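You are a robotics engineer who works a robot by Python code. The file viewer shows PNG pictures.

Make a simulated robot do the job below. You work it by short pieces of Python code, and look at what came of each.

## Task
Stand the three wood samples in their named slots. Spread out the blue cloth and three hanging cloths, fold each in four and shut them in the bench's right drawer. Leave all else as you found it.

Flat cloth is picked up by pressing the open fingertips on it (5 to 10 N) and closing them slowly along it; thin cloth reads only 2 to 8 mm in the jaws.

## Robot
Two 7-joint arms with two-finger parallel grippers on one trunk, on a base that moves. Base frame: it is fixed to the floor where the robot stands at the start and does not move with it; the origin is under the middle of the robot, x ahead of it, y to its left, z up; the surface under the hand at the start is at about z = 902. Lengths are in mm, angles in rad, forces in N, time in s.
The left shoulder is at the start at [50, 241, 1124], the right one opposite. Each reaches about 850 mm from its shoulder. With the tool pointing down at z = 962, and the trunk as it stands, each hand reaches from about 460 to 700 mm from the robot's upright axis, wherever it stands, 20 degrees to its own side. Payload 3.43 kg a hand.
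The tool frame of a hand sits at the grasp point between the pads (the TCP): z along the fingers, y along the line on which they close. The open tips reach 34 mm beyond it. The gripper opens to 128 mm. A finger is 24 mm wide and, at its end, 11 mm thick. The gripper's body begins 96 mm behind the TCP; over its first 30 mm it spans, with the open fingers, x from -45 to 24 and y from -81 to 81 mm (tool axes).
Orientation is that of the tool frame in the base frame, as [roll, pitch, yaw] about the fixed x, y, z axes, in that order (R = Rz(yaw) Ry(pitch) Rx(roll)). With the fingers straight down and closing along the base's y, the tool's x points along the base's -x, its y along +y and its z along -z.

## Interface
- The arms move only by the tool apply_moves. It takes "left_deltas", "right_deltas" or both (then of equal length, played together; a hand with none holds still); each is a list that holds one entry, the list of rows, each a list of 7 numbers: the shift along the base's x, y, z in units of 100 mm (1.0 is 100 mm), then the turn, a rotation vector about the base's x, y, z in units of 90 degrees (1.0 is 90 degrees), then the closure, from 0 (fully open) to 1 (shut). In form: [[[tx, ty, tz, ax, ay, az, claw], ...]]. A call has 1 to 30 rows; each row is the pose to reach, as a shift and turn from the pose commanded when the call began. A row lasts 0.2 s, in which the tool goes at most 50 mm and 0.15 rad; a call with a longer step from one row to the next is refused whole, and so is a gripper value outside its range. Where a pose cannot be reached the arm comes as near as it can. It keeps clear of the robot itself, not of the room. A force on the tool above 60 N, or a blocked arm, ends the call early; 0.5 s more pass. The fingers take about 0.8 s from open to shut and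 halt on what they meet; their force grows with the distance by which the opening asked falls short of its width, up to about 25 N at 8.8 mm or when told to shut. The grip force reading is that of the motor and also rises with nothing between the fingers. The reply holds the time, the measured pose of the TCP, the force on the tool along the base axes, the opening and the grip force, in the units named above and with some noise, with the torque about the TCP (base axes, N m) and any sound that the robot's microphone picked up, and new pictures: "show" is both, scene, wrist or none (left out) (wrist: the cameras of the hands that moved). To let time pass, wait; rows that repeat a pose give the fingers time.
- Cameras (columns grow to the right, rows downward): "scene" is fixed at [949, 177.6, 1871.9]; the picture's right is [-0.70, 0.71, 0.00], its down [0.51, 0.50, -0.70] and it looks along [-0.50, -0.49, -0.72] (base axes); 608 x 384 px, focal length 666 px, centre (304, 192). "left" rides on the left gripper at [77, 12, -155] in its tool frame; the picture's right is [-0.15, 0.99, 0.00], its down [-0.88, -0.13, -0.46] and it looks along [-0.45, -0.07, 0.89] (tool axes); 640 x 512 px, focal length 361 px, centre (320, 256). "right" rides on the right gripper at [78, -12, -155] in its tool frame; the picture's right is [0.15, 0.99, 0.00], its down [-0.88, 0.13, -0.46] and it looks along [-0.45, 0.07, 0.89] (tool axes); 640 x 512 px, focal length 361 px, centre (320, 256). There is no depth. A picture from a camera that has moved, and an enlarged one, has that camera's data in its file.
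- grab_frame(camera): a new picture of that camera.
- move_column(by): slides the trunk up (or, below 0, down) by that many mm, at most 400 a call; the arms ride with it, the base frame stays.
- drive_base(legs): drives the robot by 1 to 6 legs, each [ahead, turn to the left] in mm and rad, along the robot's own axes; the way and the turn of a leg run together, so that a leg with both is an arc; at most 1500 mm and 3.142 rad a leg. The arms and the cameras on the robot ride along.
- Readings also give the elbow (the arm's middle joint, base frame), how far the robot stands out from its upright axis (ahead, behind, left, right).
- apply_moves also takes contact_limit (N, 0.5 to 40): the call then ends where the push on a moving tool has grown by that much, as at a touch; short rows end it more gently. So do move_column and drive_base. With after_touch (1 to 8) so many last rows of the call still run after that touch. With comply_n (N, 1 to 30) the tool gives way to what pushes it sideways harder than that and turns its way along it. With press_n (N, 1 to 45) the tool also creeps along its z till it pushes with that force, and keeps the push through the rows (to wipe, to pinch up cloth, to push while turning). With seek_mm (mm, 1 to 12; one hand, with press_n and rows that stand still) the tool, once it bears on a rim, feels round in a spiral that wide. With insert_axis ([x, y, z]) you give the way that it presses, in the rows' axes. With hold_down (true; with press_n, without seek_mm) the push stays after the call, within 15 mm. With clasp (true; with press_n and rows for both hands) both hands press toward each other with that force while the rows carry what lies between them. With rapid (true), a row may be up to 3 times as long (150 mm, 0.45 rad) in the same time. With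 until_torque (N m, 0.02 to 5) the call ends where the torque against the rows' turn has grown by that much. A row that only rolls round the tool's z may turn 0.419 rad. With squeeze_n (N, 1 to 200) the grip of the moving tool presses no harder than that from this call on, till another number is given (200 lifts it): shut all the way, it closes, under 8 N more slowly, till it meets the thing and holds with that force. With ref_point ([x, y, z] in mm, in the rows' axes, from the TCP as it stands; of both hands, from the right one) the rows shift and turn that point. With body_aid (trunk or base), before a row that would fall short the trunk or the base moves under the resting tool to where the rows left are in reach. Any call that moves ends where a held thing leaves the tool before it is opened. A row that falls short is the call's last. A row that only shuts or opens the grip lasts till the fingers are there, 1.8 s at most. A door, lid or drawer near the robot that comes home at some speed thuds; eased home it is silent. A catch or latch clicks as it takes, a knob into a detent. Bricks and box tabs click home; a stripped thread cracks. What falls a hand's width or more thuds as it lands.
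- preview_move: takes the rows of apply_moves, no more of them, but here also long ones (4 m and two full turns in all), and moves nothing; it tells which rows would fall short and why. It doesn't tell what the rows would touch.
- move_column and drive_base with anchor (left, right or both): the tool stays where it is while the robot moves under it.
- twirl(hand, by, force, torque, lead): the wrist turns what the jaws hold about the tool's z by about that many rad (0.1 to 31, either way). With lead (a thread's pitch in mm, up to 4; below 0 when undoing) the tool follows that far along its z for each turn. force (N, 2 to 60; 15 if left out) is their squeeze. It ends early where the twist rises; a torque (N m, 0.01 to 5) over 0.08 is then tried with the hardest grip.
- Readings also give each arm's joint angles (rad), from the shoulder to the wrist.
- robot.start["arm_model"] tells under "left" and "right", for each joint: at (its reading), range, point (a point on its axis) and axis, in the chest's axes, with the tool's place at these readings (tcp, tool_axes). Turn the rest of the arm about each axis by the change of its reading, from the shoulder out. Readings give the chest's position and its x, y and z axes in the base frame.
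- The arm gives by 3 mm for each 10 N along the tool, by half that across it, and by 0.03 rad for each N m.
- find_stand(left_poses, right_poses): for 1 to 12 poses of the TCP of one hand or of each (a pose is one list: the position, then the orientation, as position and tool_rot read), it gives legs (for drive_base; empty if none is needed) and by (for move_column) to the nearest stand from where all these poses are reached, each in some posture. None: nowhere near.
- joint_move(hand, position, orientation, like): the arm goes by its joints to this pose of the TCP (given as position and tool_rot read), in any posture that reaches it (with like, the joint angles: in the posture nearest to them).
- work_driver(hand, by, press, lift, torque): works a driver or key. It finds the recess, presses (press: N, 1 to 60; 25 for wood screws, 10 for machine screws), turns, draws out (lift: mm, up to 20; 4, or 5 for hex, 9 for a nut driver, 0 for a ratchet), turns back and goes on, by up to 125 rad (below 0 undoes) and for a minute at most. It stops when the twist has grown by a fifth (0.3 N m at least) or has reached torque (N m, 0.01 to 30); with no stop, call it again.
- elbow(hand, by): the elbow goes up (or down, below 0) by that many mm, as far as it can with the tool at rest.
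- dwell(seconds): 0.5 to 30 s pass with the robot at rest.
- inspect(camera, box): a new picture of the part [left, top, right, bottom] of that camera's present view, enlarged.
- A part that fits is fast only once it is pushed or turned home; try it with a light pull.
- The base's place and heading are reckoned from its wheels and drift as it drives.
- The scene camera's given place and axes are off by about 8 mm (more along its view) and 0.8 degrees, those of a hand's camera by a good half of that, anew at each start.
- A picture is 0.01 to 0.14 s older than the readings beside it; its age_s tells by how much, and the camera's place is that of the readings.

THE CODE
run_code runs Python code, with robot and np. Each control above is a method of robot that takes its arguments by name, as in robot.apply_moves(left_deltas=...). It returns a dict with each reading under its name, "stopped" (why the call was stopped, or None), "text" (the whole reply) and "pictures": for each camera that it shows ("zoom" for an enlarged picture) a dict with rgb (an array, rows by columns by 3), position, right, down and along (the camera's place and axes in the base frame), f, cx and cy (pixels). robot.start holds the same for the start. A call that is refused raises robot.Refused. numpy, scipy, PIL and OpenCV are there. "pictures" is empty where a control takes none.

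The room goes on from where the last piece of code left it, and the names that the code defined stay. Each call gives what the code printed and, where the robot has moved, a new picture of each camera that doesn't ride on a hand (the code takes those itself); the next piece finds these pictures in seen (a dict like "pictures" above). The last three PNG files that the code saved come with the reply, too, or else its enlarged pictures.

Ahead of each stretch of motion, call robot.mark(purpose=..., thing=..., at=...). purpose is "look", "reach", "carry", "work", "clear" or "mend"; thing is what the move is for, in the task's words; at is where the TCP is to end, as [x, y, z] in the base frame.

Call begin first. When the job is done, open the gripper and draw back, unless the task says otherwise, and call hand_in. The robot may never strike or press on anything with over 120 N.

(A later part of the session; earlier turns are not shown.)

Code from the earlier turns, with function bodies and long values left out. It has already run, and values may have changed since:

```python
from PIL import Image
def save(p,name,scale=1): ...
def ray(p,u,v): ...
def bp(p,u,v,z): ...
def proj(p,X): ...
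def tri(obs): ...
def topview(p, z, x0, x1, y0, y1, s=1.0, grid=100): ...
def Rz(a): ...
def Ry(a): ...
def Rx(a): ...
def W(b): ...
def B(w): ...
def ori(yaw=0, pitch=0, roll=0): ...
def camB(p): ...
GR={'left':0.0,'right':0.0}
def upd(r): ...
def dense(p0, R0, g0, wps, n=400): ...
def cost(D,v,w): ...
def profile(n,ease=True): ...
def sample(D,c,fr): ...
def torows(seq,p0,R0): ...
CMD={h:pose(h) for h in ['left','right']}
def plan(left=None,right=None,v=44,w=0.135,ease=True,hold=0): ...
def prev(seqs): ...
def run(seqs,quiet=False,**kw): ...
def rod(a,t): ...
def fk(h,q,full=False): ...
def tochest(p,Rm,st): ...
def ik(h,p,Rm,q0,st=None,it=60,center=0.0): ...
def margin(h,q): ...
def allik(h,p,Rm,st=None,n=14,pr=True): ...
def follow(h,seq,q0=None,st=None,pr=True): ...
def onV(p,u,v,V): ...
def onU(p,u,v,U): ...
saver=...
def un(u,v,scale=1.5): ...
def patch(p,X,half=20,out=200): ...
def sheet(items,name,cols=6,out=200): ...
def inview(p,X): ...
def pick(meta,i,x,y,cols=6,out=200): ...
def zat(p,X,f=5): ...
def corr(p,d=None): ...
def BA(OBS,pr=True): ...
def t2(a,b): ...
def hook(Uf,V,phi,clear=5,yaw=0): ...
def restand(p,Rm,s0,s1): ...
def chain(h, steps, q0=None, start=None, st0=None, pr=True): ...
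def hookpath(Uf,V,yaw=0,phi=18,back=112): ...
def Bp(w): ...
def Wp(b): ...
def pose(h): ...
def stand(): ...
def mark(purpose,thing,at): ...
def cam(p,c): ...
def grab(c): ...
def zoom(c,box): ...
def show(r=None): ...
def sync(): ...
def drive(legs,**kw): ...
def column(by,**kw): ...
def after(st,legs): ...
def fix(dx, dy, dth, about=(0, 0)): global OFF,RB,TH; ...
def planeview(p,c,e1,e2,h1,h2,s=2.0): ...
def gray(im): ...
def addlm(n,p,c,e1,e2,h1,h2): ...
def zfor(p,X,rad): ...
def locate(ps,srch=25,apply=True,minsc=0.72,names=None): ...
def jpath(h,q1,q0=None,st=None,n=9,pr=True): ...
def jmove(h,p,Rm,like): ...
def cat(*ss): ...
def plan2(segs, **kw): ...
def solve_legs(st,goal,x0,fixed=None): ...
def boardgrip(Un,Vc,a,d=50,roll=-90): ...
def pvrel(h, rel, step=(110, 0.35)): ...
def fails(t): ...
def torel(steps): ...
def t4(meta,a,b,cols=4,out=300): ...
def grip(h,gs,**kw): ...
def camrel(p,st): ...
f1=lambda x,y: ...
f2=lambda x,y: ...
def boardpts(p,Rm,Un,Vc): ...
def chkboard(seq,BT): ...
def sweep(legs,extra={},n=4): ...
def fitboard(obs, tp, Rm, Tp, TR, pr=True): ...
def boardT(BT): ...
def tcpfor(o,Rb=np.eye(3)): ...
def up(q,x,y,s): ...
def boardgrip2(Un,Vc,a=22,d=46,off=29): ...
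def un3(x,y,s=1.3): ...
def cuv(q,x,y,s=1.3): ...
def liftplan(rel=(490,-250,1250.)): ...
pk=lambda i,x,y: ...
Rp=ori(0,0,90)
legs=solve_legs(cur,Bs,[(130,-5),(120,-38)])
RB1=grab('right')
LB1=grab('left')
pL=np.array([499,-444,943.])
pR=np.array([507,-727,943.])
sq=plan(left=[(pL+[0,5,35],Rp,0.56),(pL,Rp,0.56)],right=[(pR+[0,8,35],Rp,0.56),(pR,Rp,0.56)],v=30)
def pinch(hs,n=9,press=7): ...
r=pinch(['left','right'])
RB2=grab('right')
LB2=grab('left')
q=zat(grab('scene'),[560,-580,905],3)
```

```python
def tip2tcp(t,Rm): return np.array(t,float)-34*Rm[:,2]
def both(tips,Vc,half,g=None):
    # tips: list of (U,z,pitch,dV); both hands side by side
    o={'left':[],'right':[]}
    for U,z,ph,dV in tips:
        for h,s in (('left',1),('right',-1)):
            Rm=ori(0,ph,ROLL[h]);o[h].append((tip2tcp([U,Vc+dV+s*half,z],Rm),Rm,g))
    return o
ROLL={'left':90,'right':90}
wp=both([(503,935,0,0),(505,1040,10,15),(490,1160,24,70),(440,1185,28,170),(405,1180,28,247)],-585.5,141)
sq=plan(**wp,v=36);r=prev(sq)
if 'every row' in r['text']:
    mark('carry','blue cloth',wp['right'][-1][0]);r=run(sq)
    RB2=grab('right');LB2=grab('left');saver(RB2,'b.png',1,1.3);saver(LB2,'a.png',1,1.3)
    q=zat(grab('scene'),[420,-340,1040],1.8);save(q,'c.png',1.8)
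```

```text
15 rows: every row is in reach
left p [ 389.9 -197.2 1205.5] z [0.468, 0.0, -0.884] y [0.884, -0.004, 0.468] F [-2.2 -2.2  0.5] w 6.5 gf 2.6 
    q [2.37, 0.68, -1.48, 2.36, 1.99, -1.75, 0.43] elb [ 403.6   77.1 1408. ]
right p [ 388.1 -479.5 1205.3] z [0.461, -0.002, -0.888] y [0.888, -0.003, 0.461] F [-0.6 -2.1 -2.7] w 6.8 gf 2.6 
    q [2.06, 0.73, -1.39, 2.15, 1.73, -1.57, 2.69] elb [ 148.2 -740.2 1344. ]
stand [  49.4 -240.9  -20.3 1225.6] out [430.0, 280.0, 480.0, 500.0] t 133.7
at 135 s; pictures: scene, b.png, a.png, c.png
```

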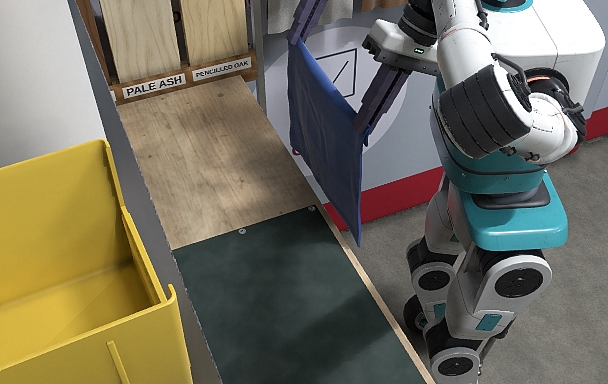

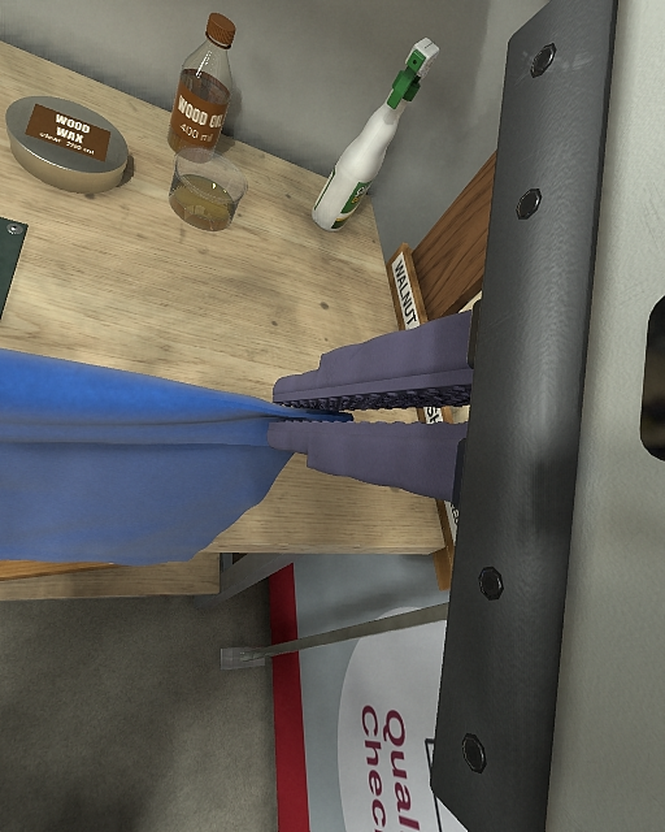

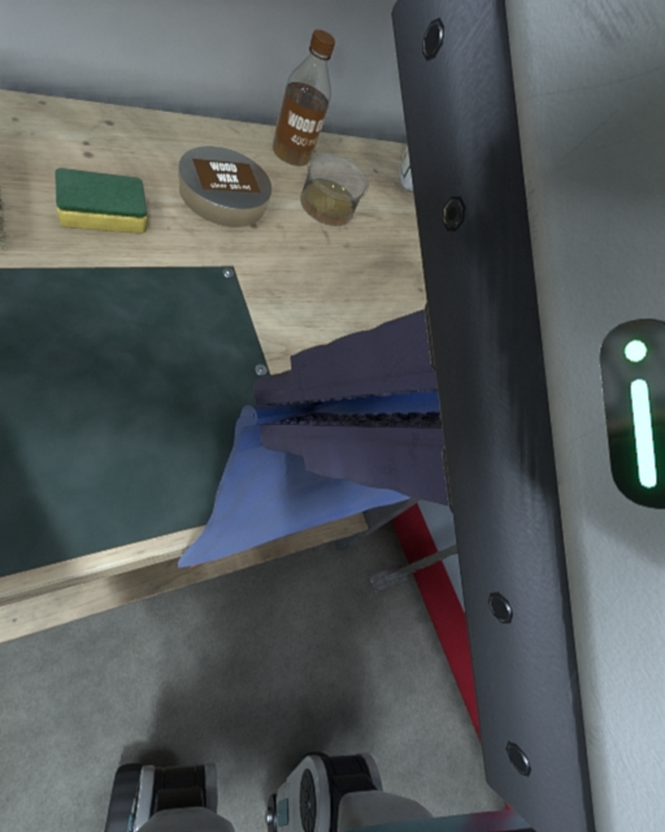

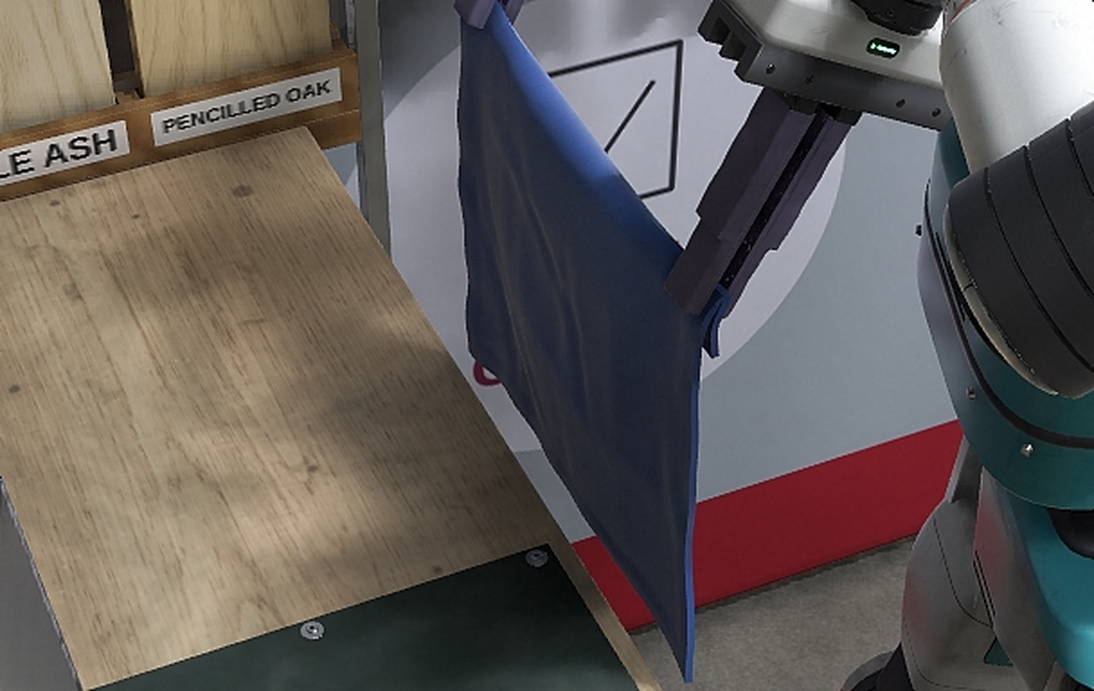

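```python
sync();Vb=-338.5
wp=both([(408,1138,28,0),(470,1108,28,0),(560,1055,28,0),(638,1005,28,0)],Vb,141)
sq=plan(**wp,v=26);r=prev(sq)
def look2(z,box,s=2.0,name='a.png',cams=('scene','left','right')):
    ims=[];ps={}
    for c in cams:
        p=grab(c)
        if c=='scene': p=zat(p,[(box[0]+box[1])/2,(box[2]+box[3])/2,z],2.0)
        ps[c]=p;ims.append(topview(p,z,*box,s,grid=50))
    Image.fromarray(np.vstack(ims) if (box[1]-box[0])<(box[3]-box[2]) else np.hstack(ims)).save(name);return ps
if 'every row' in r['text']:
    mark('carry','blue cloth',wp['right'][-1][0]);r=run(sq)
    ps=look2(906,(380,700,-560,-120),1.8,cams=('scene','left'))
    saver(ps['left'],'b.png',1,1.3)
```

```text
13 rows: every row is in reach
left p [ 621.7 -197.8 1034.9] z [0.471, 0.004, -0.882] y [0.882, 0.004, 0.471] F [-1.8 -2.2 -0.1] w 6.5 gf 2.9 
    q [1.88, 0.82, -1.9, 1.96, 1.24, -1.37, -0.03] elb [ 454.3   93.2 1289. ]
right p [ 622.3 -479.8 1035. ] z [0.465, -0.003, -0.885] y [0.885, -0.002, 0.465] F [ 0.3 -1.9 -1.1] w 4.8 gf 24.8 
    q [1.67, 0.3, -1.66, 1.36, 1.34, -1.17, 2.35] elb [ 271.5 -658.3 1254. ]
stand [  49.4 -240.9  -20.3 1225.4] out [650.0, 280.0, 520.0, 380.0] t 139.3
at 139 s; pictures: scene, a.png, b.png
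```

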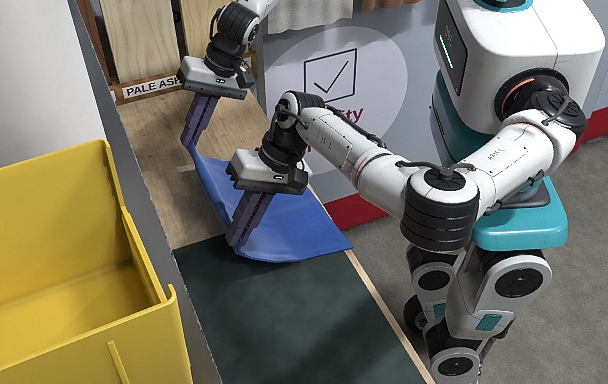

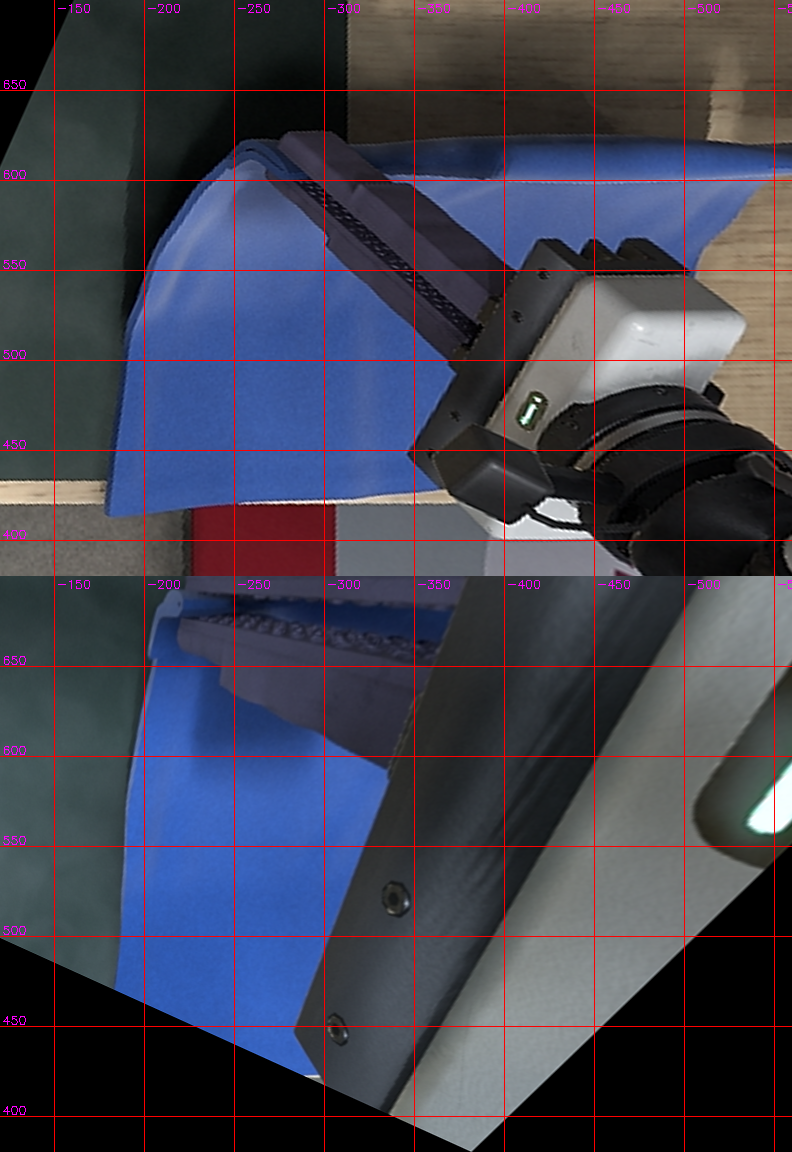

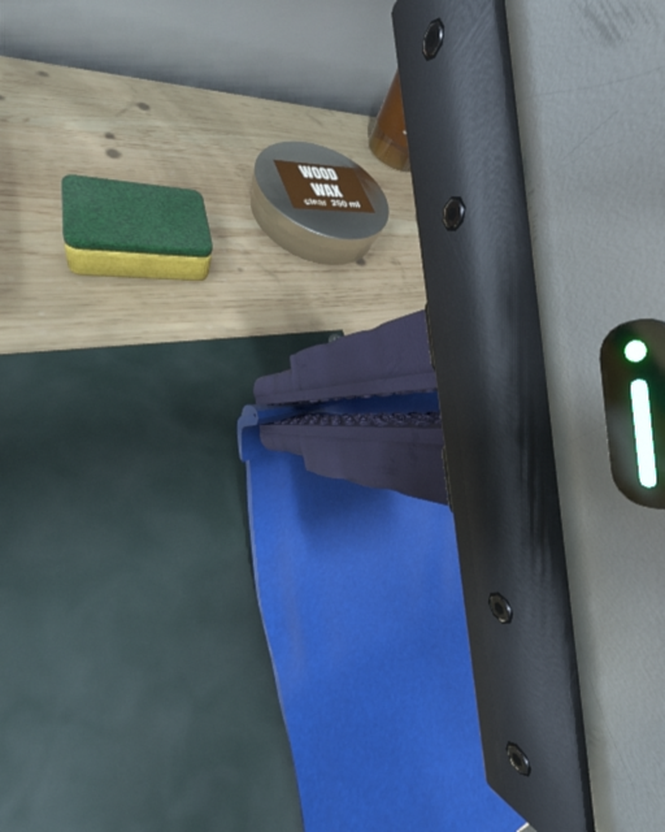

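```python
ims=[]
for h in ['left','right']:
    p,Rm=pose(h);t=p+34*Rm[:,2];q=zat(grab(h),t,5)
    ims.append(np.rot90(q['rgb'],1))
Image.fromarray(np.hstack(ims)).save('a.png')
p,Rm=pose('left');q=zat(grab('scene'),p+34*Rm[:,2]-[20,0,20],6);save(q,'b.png',1.8)
p=grab('right');Image.fromarray(topview(p,906,380,700,-560,-300,2,grid=50)).save('c.png')
```

```text
at 139 s; pictures: a.png, b.png, c.png
```

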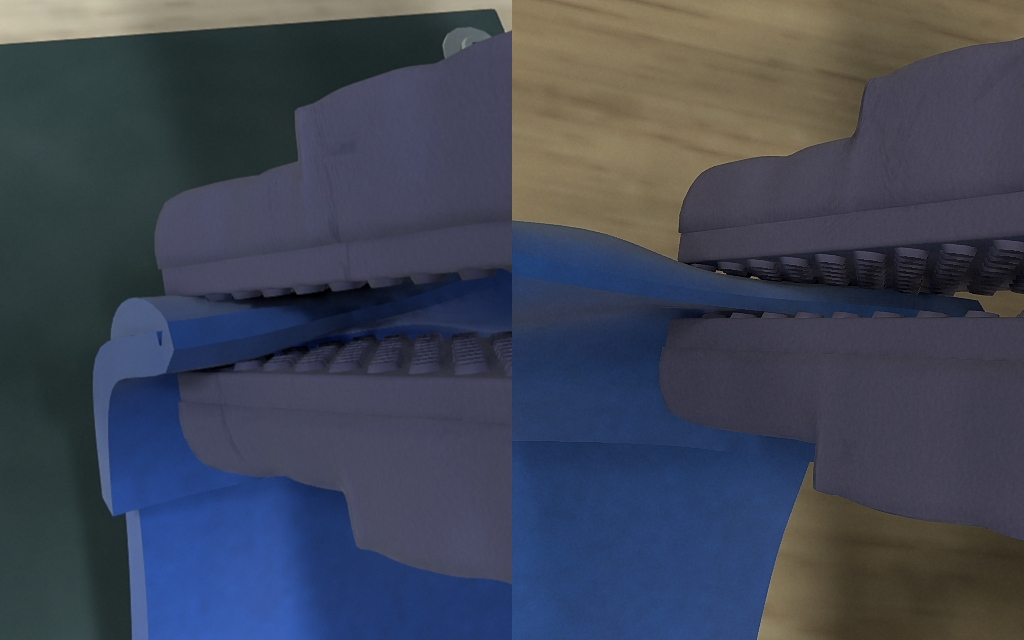

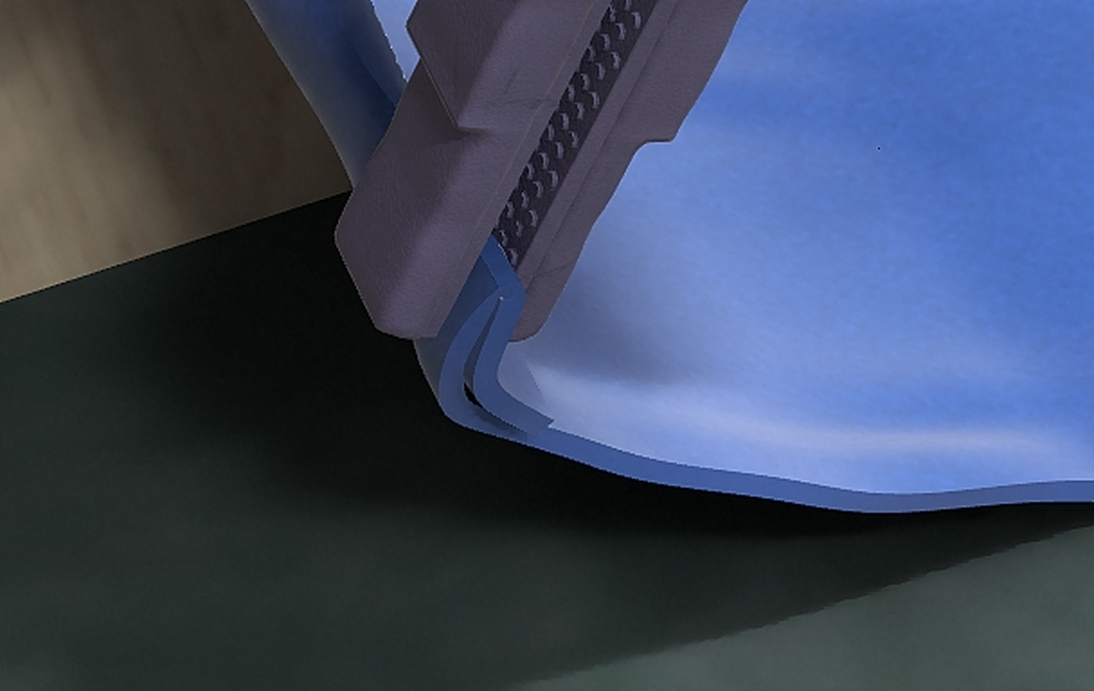

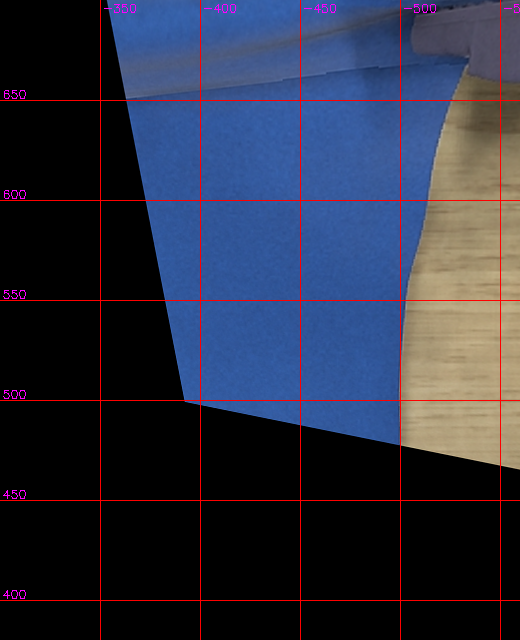

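```python
def both2(tl,tr,g=None):
    o={'left':[],'right':[]}
    for h,ts in (('left',tl),('right',tr)):
        for U,V,z,ph in ts:
            Rm=ori(0,ph,ROLL[h]);o[h].append((tip2tcp([U,V,z],Rm),Rm,g))
    return o
VL,VR=-198.5,-478.5
a=both2([(676,VL,990,28)],[(660,VR,990,28)])
b=both2([(625,VL,1015,22),(560,VL,1000,10),(510,VL,955,0)],[(620,VR,1015,22),(560,VR,1000,10),(510,VR,955,0)])
sq=plan2([(a,dict(v=16)),(b,dict(v=24))]);r=prev(sq)
if 'every row' in r['text']:
    mark('work','blue cloth',b['right'][-1][0]);r=run(sq)
    ps=look2(907,(390,660,-560,-120),1.7)
    saver(ps['left'],'b.png',1,1.3)
```

```text
12 rows: every row is in reach
left p [ 509.9 -198.6  988.9] z [0.0, 0.002, -1.0] y [1.0, 0.002, 0.0] F [-1.8 -2.9  0.1] w 6.8 gf 2.9 
    q [1.8, 0.83, -1.84, 1.97, 1.67, -1.42, -0.11] elb [ 457.5   93.4 1270. ]
right p [ 510.2 -478.8  989.3] z [-0.004, -0.002, -1.0] y [1.0, -0.001, -0.004] F [-1.2 -2.1 -2. ] w 4.8 gf 25.1 
    q [1.63, 0.3, -1.66, 1.37, 1.64, -1.52, 2.28] elb [ 271.9 -659.2 1240. ]
stand [  49.4 -240.9  -20.3 1224.8] out [580.0, 280.0, 520.0, 380.0] t 142.2
at 142 s; pictures: scene, a.png, b.png
```

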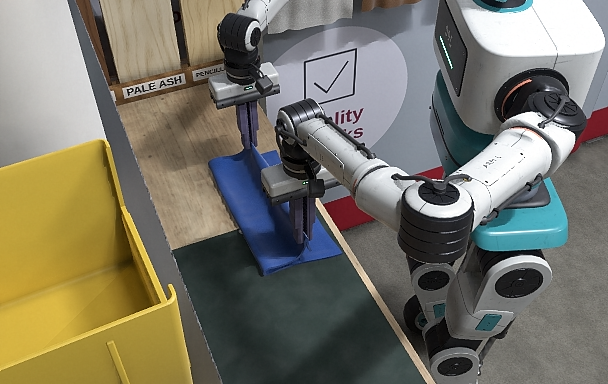

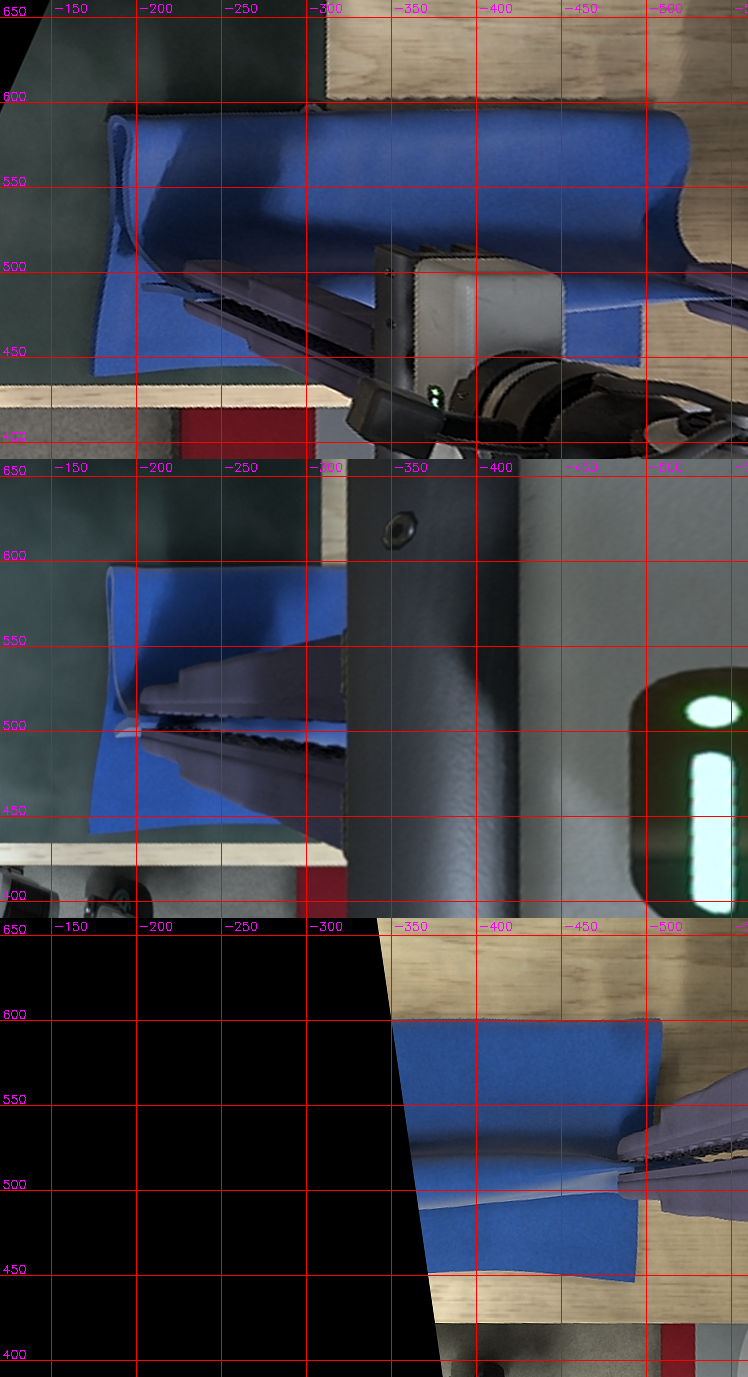

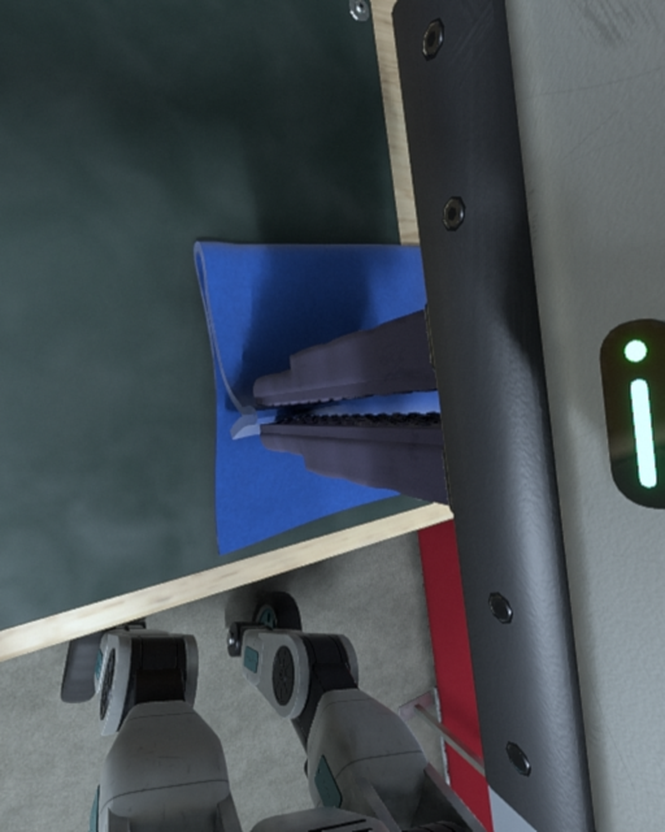

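```python
p,Rm=pose('left');q=zat(grab('scene'),p+34*Rm[:,2]-[-15,-15,25],5);save(q,'b.png',1.8)
Image.fromarray(planeview(q,[520,-177,940],[-1,0,0],[0,0,-1],100,45,5)).save('a.png')
```

```text
at 142 s; pictures: b.png, a.png
```

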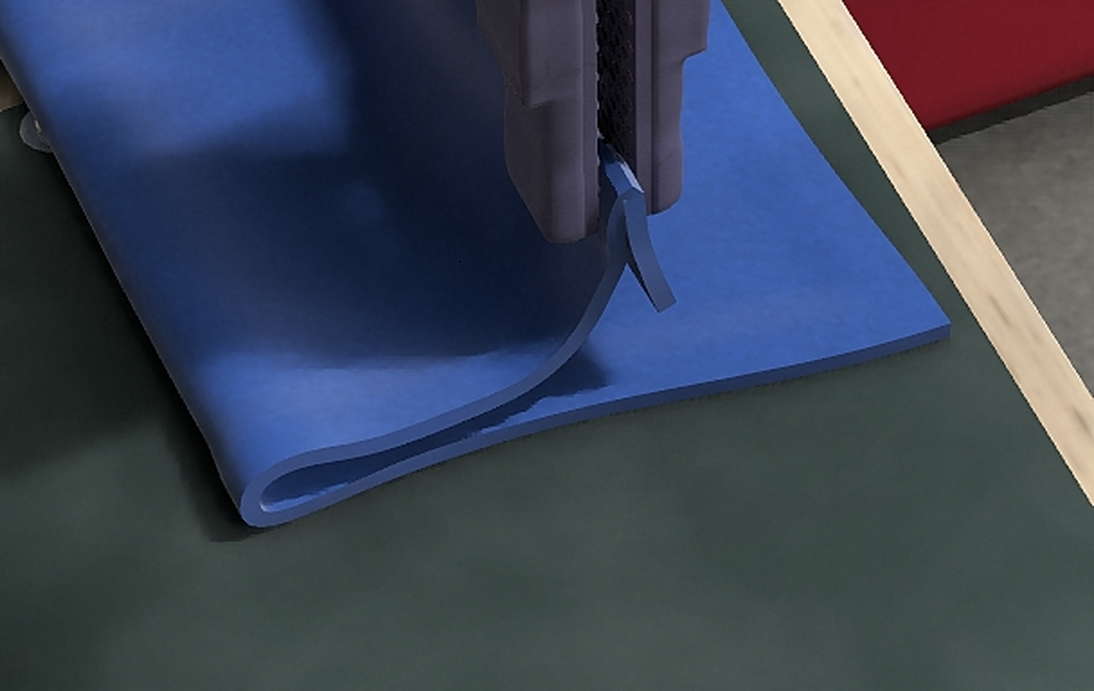

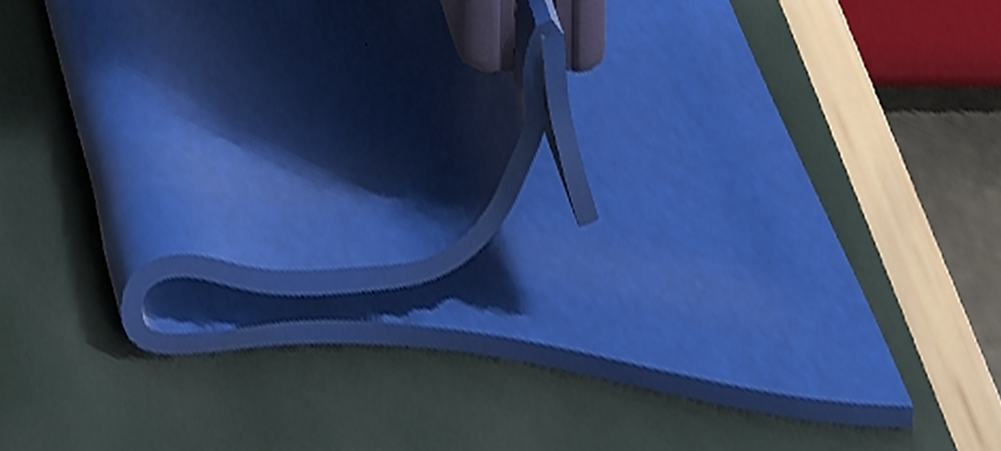

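```python
VL2=VL+3;VR2=VR+4
a=both2([(488,VL2,934,0),(500,VL2,911,0)],[(500,VR2,932,0),(508,VR2,909,0)])
b=both2([(478,VL2,911,0)],[(485,VR2,909,0)],g=0.55)
c=both2([(478,VL2,935,0),(485,VL2,985,0)],[(485,VR2,935,0),(485,VR2,985,0)])
sq=plan2([(a,dict(v=14)),(b,dict(v=4.5,ease=False,hold=1)),(c,dict(v=30))]);r=prev(sq)
if 'every row' in r['text']:
    mark('work','blue cloth',b['right'][-1][0]);r=run(sq)
    ps=look2(910,(390,660,-560,-120),1.7)
    q=zat(grab('scene'),[520,-330,910],2.5);save(q,'b.png',1.8)
```

```text
16 rows: every row is in reach
left p [ 484.4 -195.5 1018.8] z [0.004, 0.002, -1.0] y [1.0, 0.004, 0.004] F [-1.6  0.1  1.3] w 57.1 gf 0.1 
    q [1.87, 0.85, -1.83, 2.07, 1.73, -1.46, -0.04] elb [ 451.   101.6 1287. ]
right p [ 485.7 -474.  1018.5] z [-0.002, 0.002, -1.0] y [1.0, 0.001, -0.002] F [-1.2  0.2 -1.2] w 58.1 gf 0.1 
    q [1.68, 0.36, -1.63, 1.5, 1.68, -1.56, 2.36] elb [ 260.4 -673.5 1257. ]
stand [  49.4 -240.9  -20.3 1226.1] out [560.0, 280.0, 530.0, 390.0] t 146.6
at 147 s; pictures: scene, a.png, b.png
```

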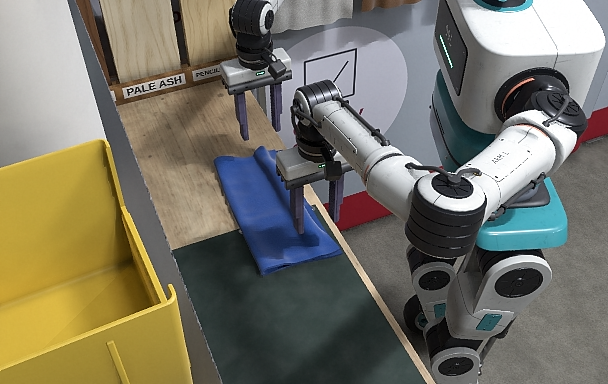

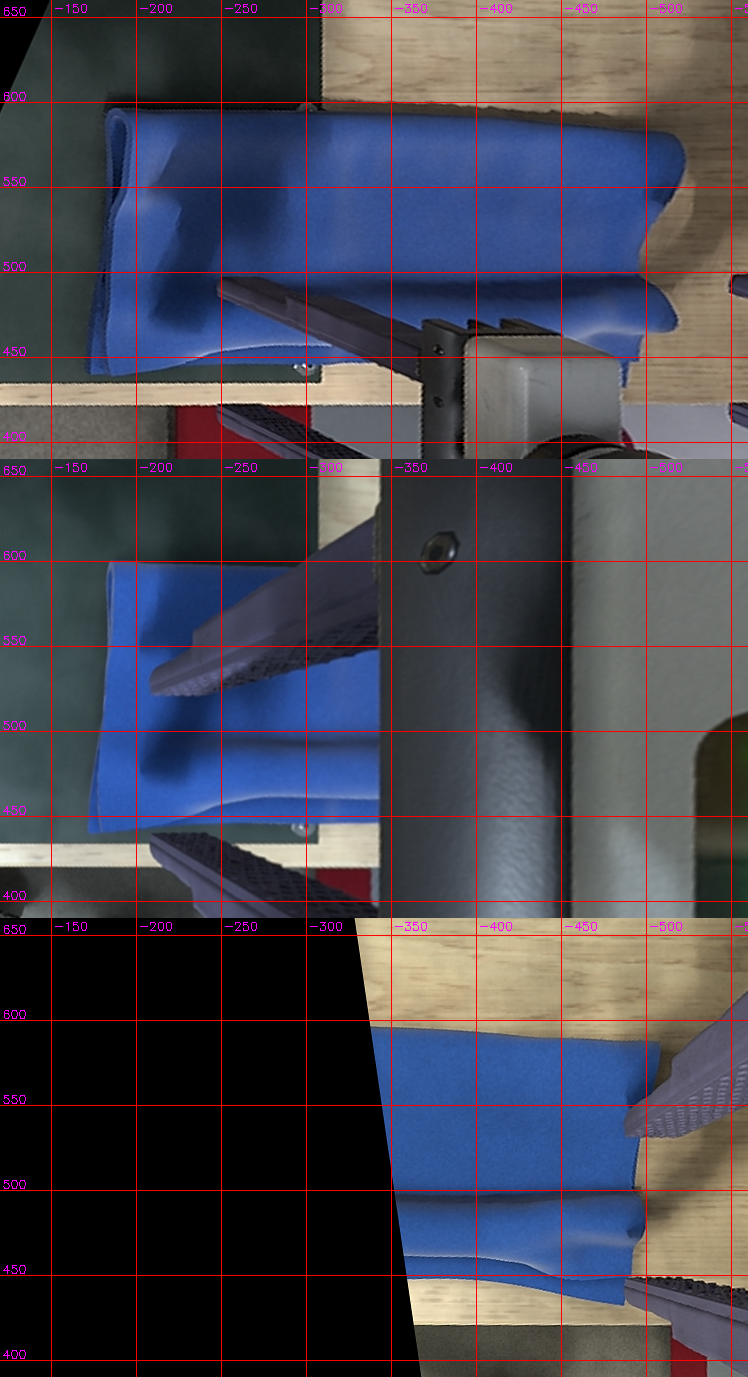

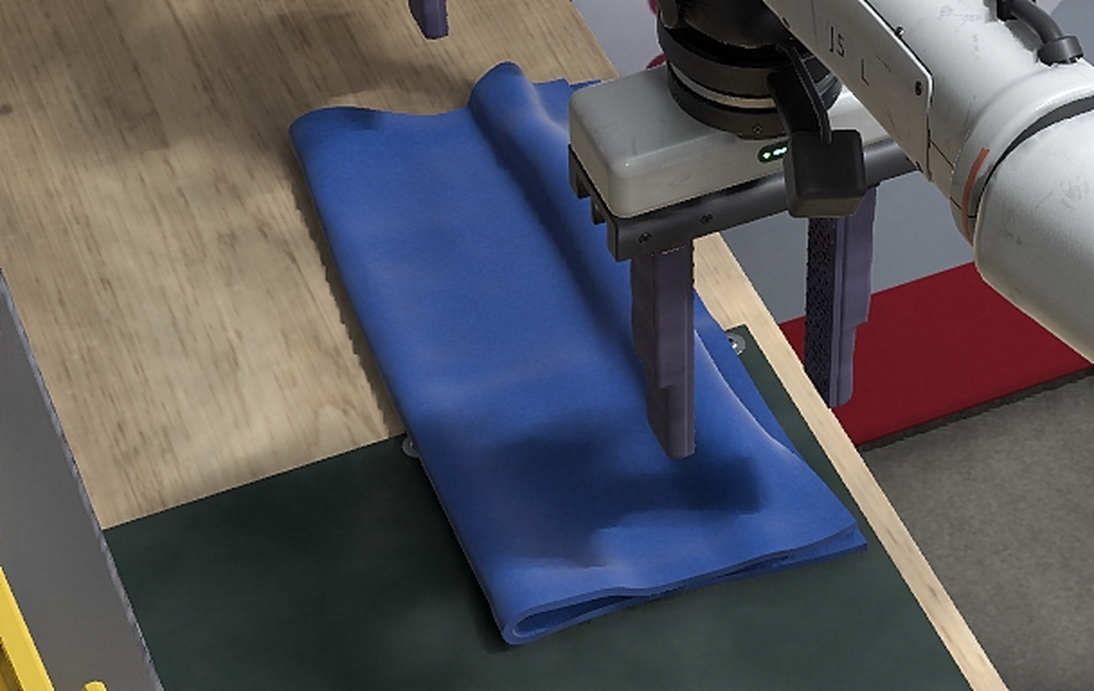

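```python
Rd=ori(0,0,0)
pP=np.array([519,-178-12-28,946.]) 
sq=plan2([(dict(right=[([484,-472,975],Rp,0.675),([484,-472,943],Rp,0.675)],left=[(pP+[0,5,50],ori(0,0,25),0.56)]),dict(v=24)),
          (dict(right=[([483,-472,943],Rp,0.45)],left=[(pP+[0,0,25],Rd,0.56)]),dict(w=0.09,ease=False,hold=1)),
          (dict(right=[([483,-472,975],Rp),([470,-600,1060],ori(0,10,50))]),{})])
r=prev(sq)
if 'every row' in r['text']:
    mark('mend','blue cloth',[483,-472,943]);r=run(sq)
    ps=look2(910,(390,660,-560,-120),1.7,cams=('scene','left'))
    q=zat(grab('scene'),[520,-330,910],2.5);save(q,'b.png',1.8)
```

```text
24 rows: every row is in reach
left p [ 518.6 -218.1  970.6] z [-0.003, 0.004, -1.0] y [0.001, 1.0, 0.004] F [-3.7 -1.2  1.1] w 57.1 gf 0.0 
    q [1.82, 0.74, -1.94, 1.89, 1.69, -1.33, 1.46] elb [ 466.2   68.9 1277. ]
right p [ 469.8 -599.8 1059.2] z [0.176, -0.001, -0.984] y [0.752, 0.646, 0.133] F [ 0.  -0.3 -1. ] w 70.4 gf 0.0 
    q [1.73, 0.74, -1.57, 1.69, 1.6, -1.52, 1.47] elb [ 171.4 -752.4 1263. ]
stand [  49.4 -240.9  -20.3 1224.8] out [560.0, 280.0, 500.0, 500.0] t 151.9
at 152 s; pictures: scene, a.png, b.png
```

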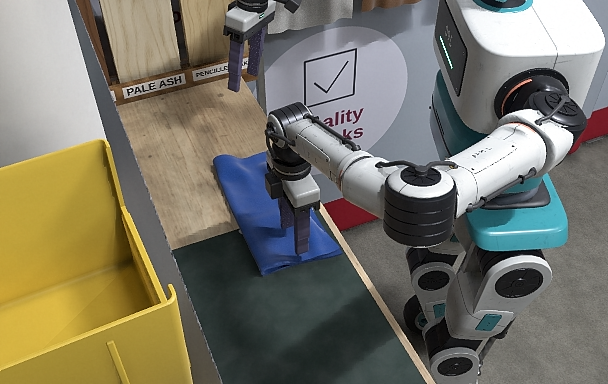

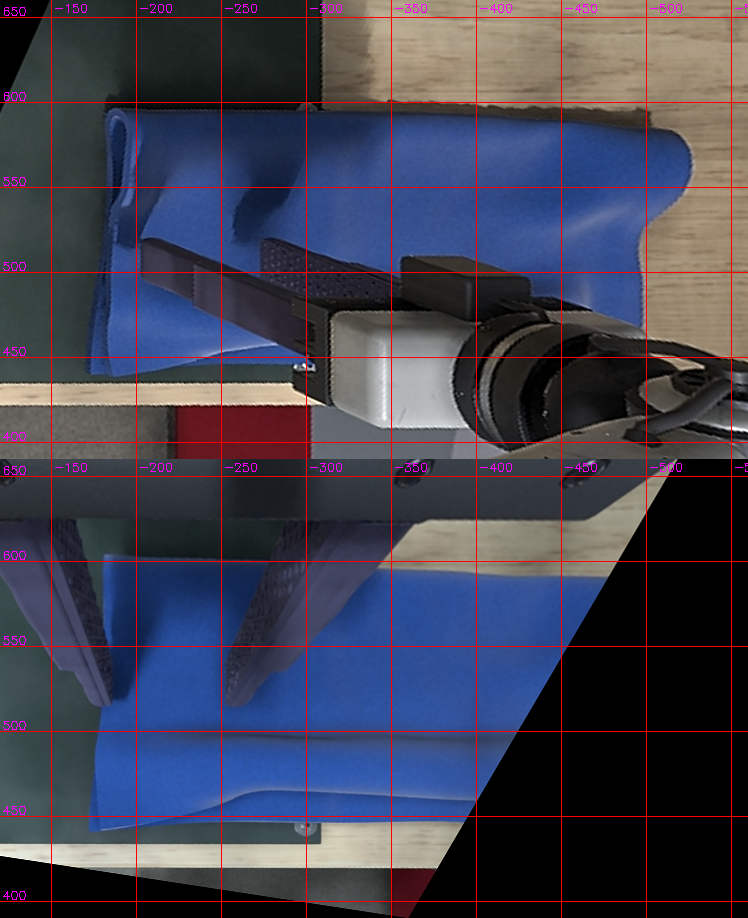

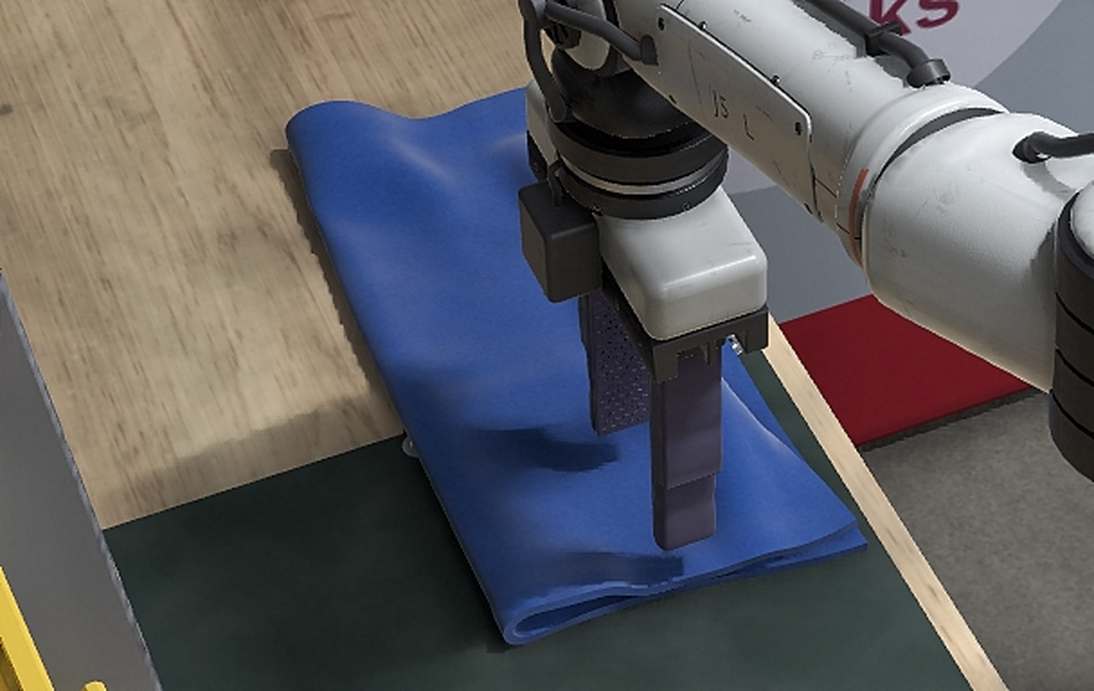

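```python
mark('reach','blue cloth',[519,-218,944]);r=run(plan(left=[([519,-218,947],Rd,0.56)],v=14),quiet=True)
mark('work','blue cloth',[519,-218,943]);r=run({'left':[(CMD['left'][0],Rd,GR['left'])]*4},press_n=8)
r=pinch(['left'],n=5,press=8)
LB2=grab('left');q=zat(LB2,[500,-218,915],2.2);saver(q,'a.png',2,1.5)
q=zat(grab('scene'),[520,-240,915],4);save(q,'b.png',1.8)
```

```text
left p [ 518.8 -218.1  943.3] z [-0.002, 0.004, -1.0] y [-0.006, 1.0, 0.004] F [-1.3  0.2  6.6] w 55.8 gf 0.0 
    q [1.76, 0.73, -1.96, 1.88, 1.63, -1.29, 1.47] elb [ 470.   65. 1263.]
right p [ 469.7 -599.2 1059.7] z [0.174, -0.003, -0.985] y [0.753, 0.645, 0.131] F [ 0.7 -0.7 -0.2] w 70.4 gf 0.1 
    q [1.75, 0.74, -1.6, 1.69, 1.61, -1.5, 1.47] elb [ 171.  -751.5 1268. ]
stand [  49.4 -240.9  -20.3 1225.3] out [560.0, 280.0, 500.0, 500.0] t 154.6
left p [ 518.3 -219.2  943.1] z [0.003, -0.007, -1.0] y [0.0, 1.0, -0.007] F [-0.2 -1.1  7. ] w 8.2 gf 24.4 
    q [1.76, 0.74, -1.95, 1.89, 1.62, -1.28, 1.47] elb [ 469.2   66.9 1262. ]
right p [ 469.7 -599.3 1059.7] z [0.174, -0.003, -0.985] y [0.753, 0.645, 0.131] F [ 0.7 -0.8 -0.2] w 70.4 gf 0.1 
    q [1.75, 0.74, -1.6, 1.69, 1.61, -1.5, 1.47] elb [ 171.  -751.5 1268. ]
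stand [  49.4 -240.9  -20.3 1225.2] out [560.0, 280.0, 500.0, 500.0] t 157.5
at 158 s; pictures: scene, a.png, b.png
```

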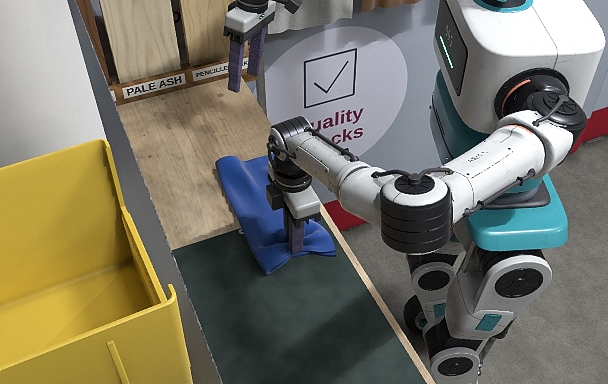

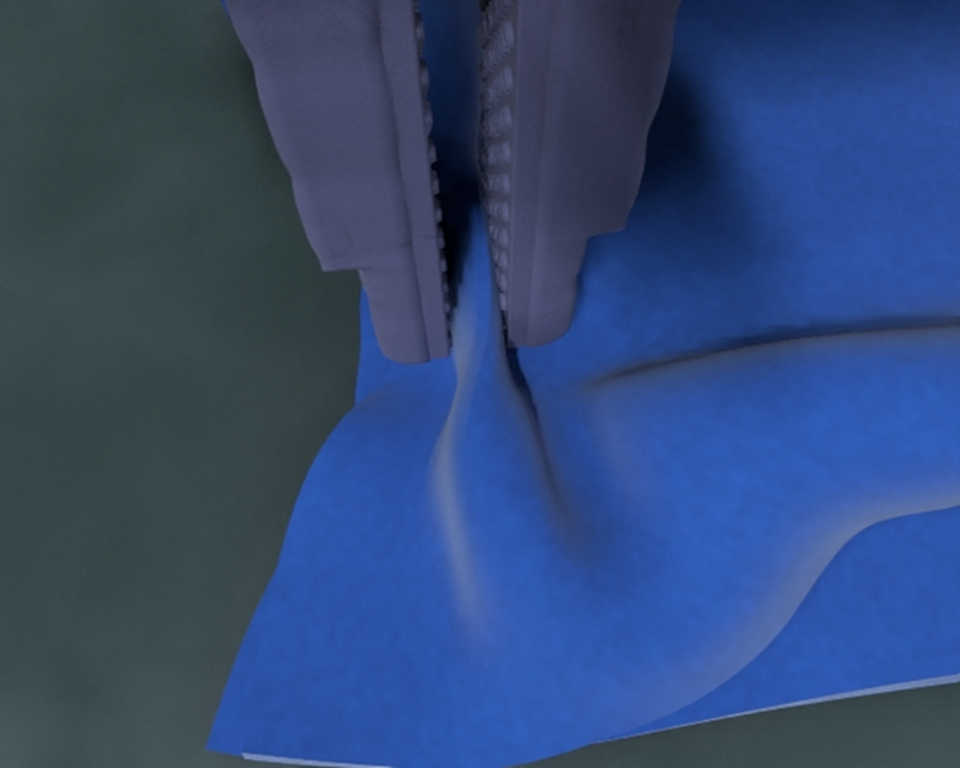

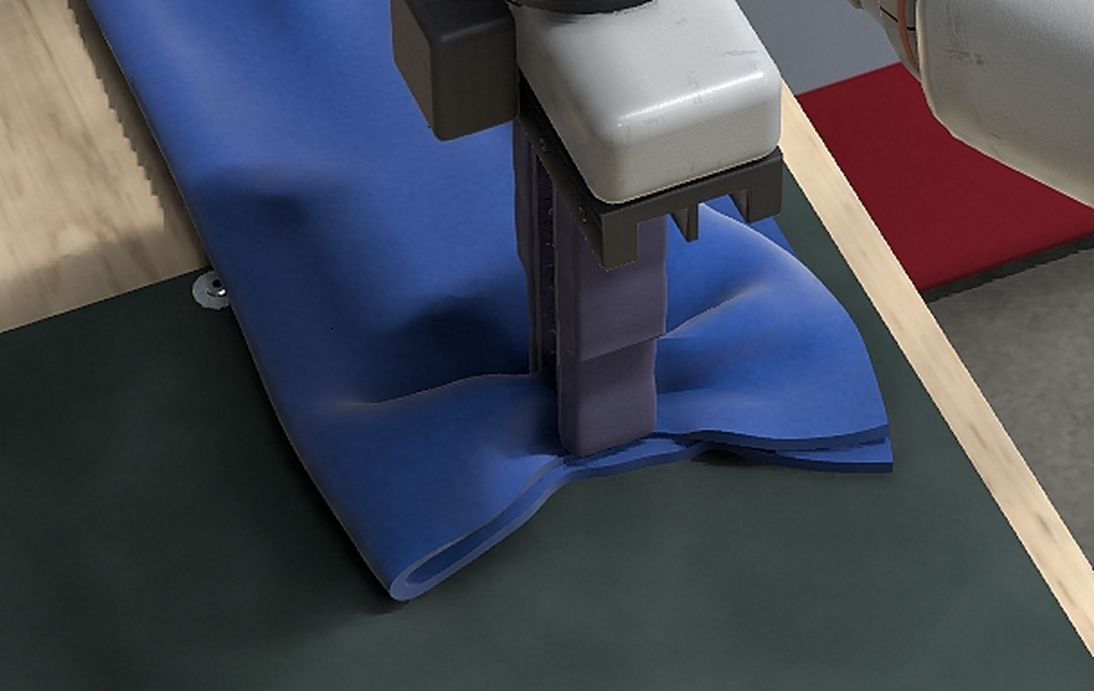

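```python
sync()
def tp_(U,V,z,Rm=Rd,g=None): return (tip2tcp([U,V,z],Rm),Rm,g)
sq=plan(left=[tp_(519,-226,940),tp_(519,-265,995),tp_(517,-320,1012),tp_(515,-370,990),tp_(514,-395,962)],right=[([425,-640,1090],ori(0,20,0),0.5)],v=22)
r=prev(sq)
if 'every row' in r['text']:
    mark('work','blue cloth',[514,-395,996]);r=run(sq)
    ps=look2(910,(390,660,-560,-200),1.7,cams=('left','right'))
    saver(ps['left'],'b.png',2,1.5)
    q=zat(grab('scene'),[520,-380,925],3);save(q,'c.png',1.6)
```

```text
13 rows: every row is in reach
left p [ 513.5 -393.8  992.7] z [-0.003, 0.007, -1.0] y [-0.002, 1.0, 0.007] F [-3.  -2.3  1.2] w 7.8 gf 23.6 
    q [1.76, 0.18, -1.83, 1.39, 1.8, -1.4, 1.51] elb [ 476.6 -101.5 1278. ]
right p [ 425.7 -640.4 1090. ] z [0.342, 0.001, -0.94] y [0.001, 1.0, 0.001] F [-0.4 -1.1  0.2] w 64.3 gf 0.0 
    q [1.76, 1.04, -1.52, 1.95, 1.55, -1.44, 0.58] elb [  87.  -786.4 1260. ]
stand [  49.4 -240.9  -20.3 1226.2] out [540.0, 280.0, 340.0, 560.0] t 160.6
at 161 s; pictures: scene, a.png, b.png, c.png
```

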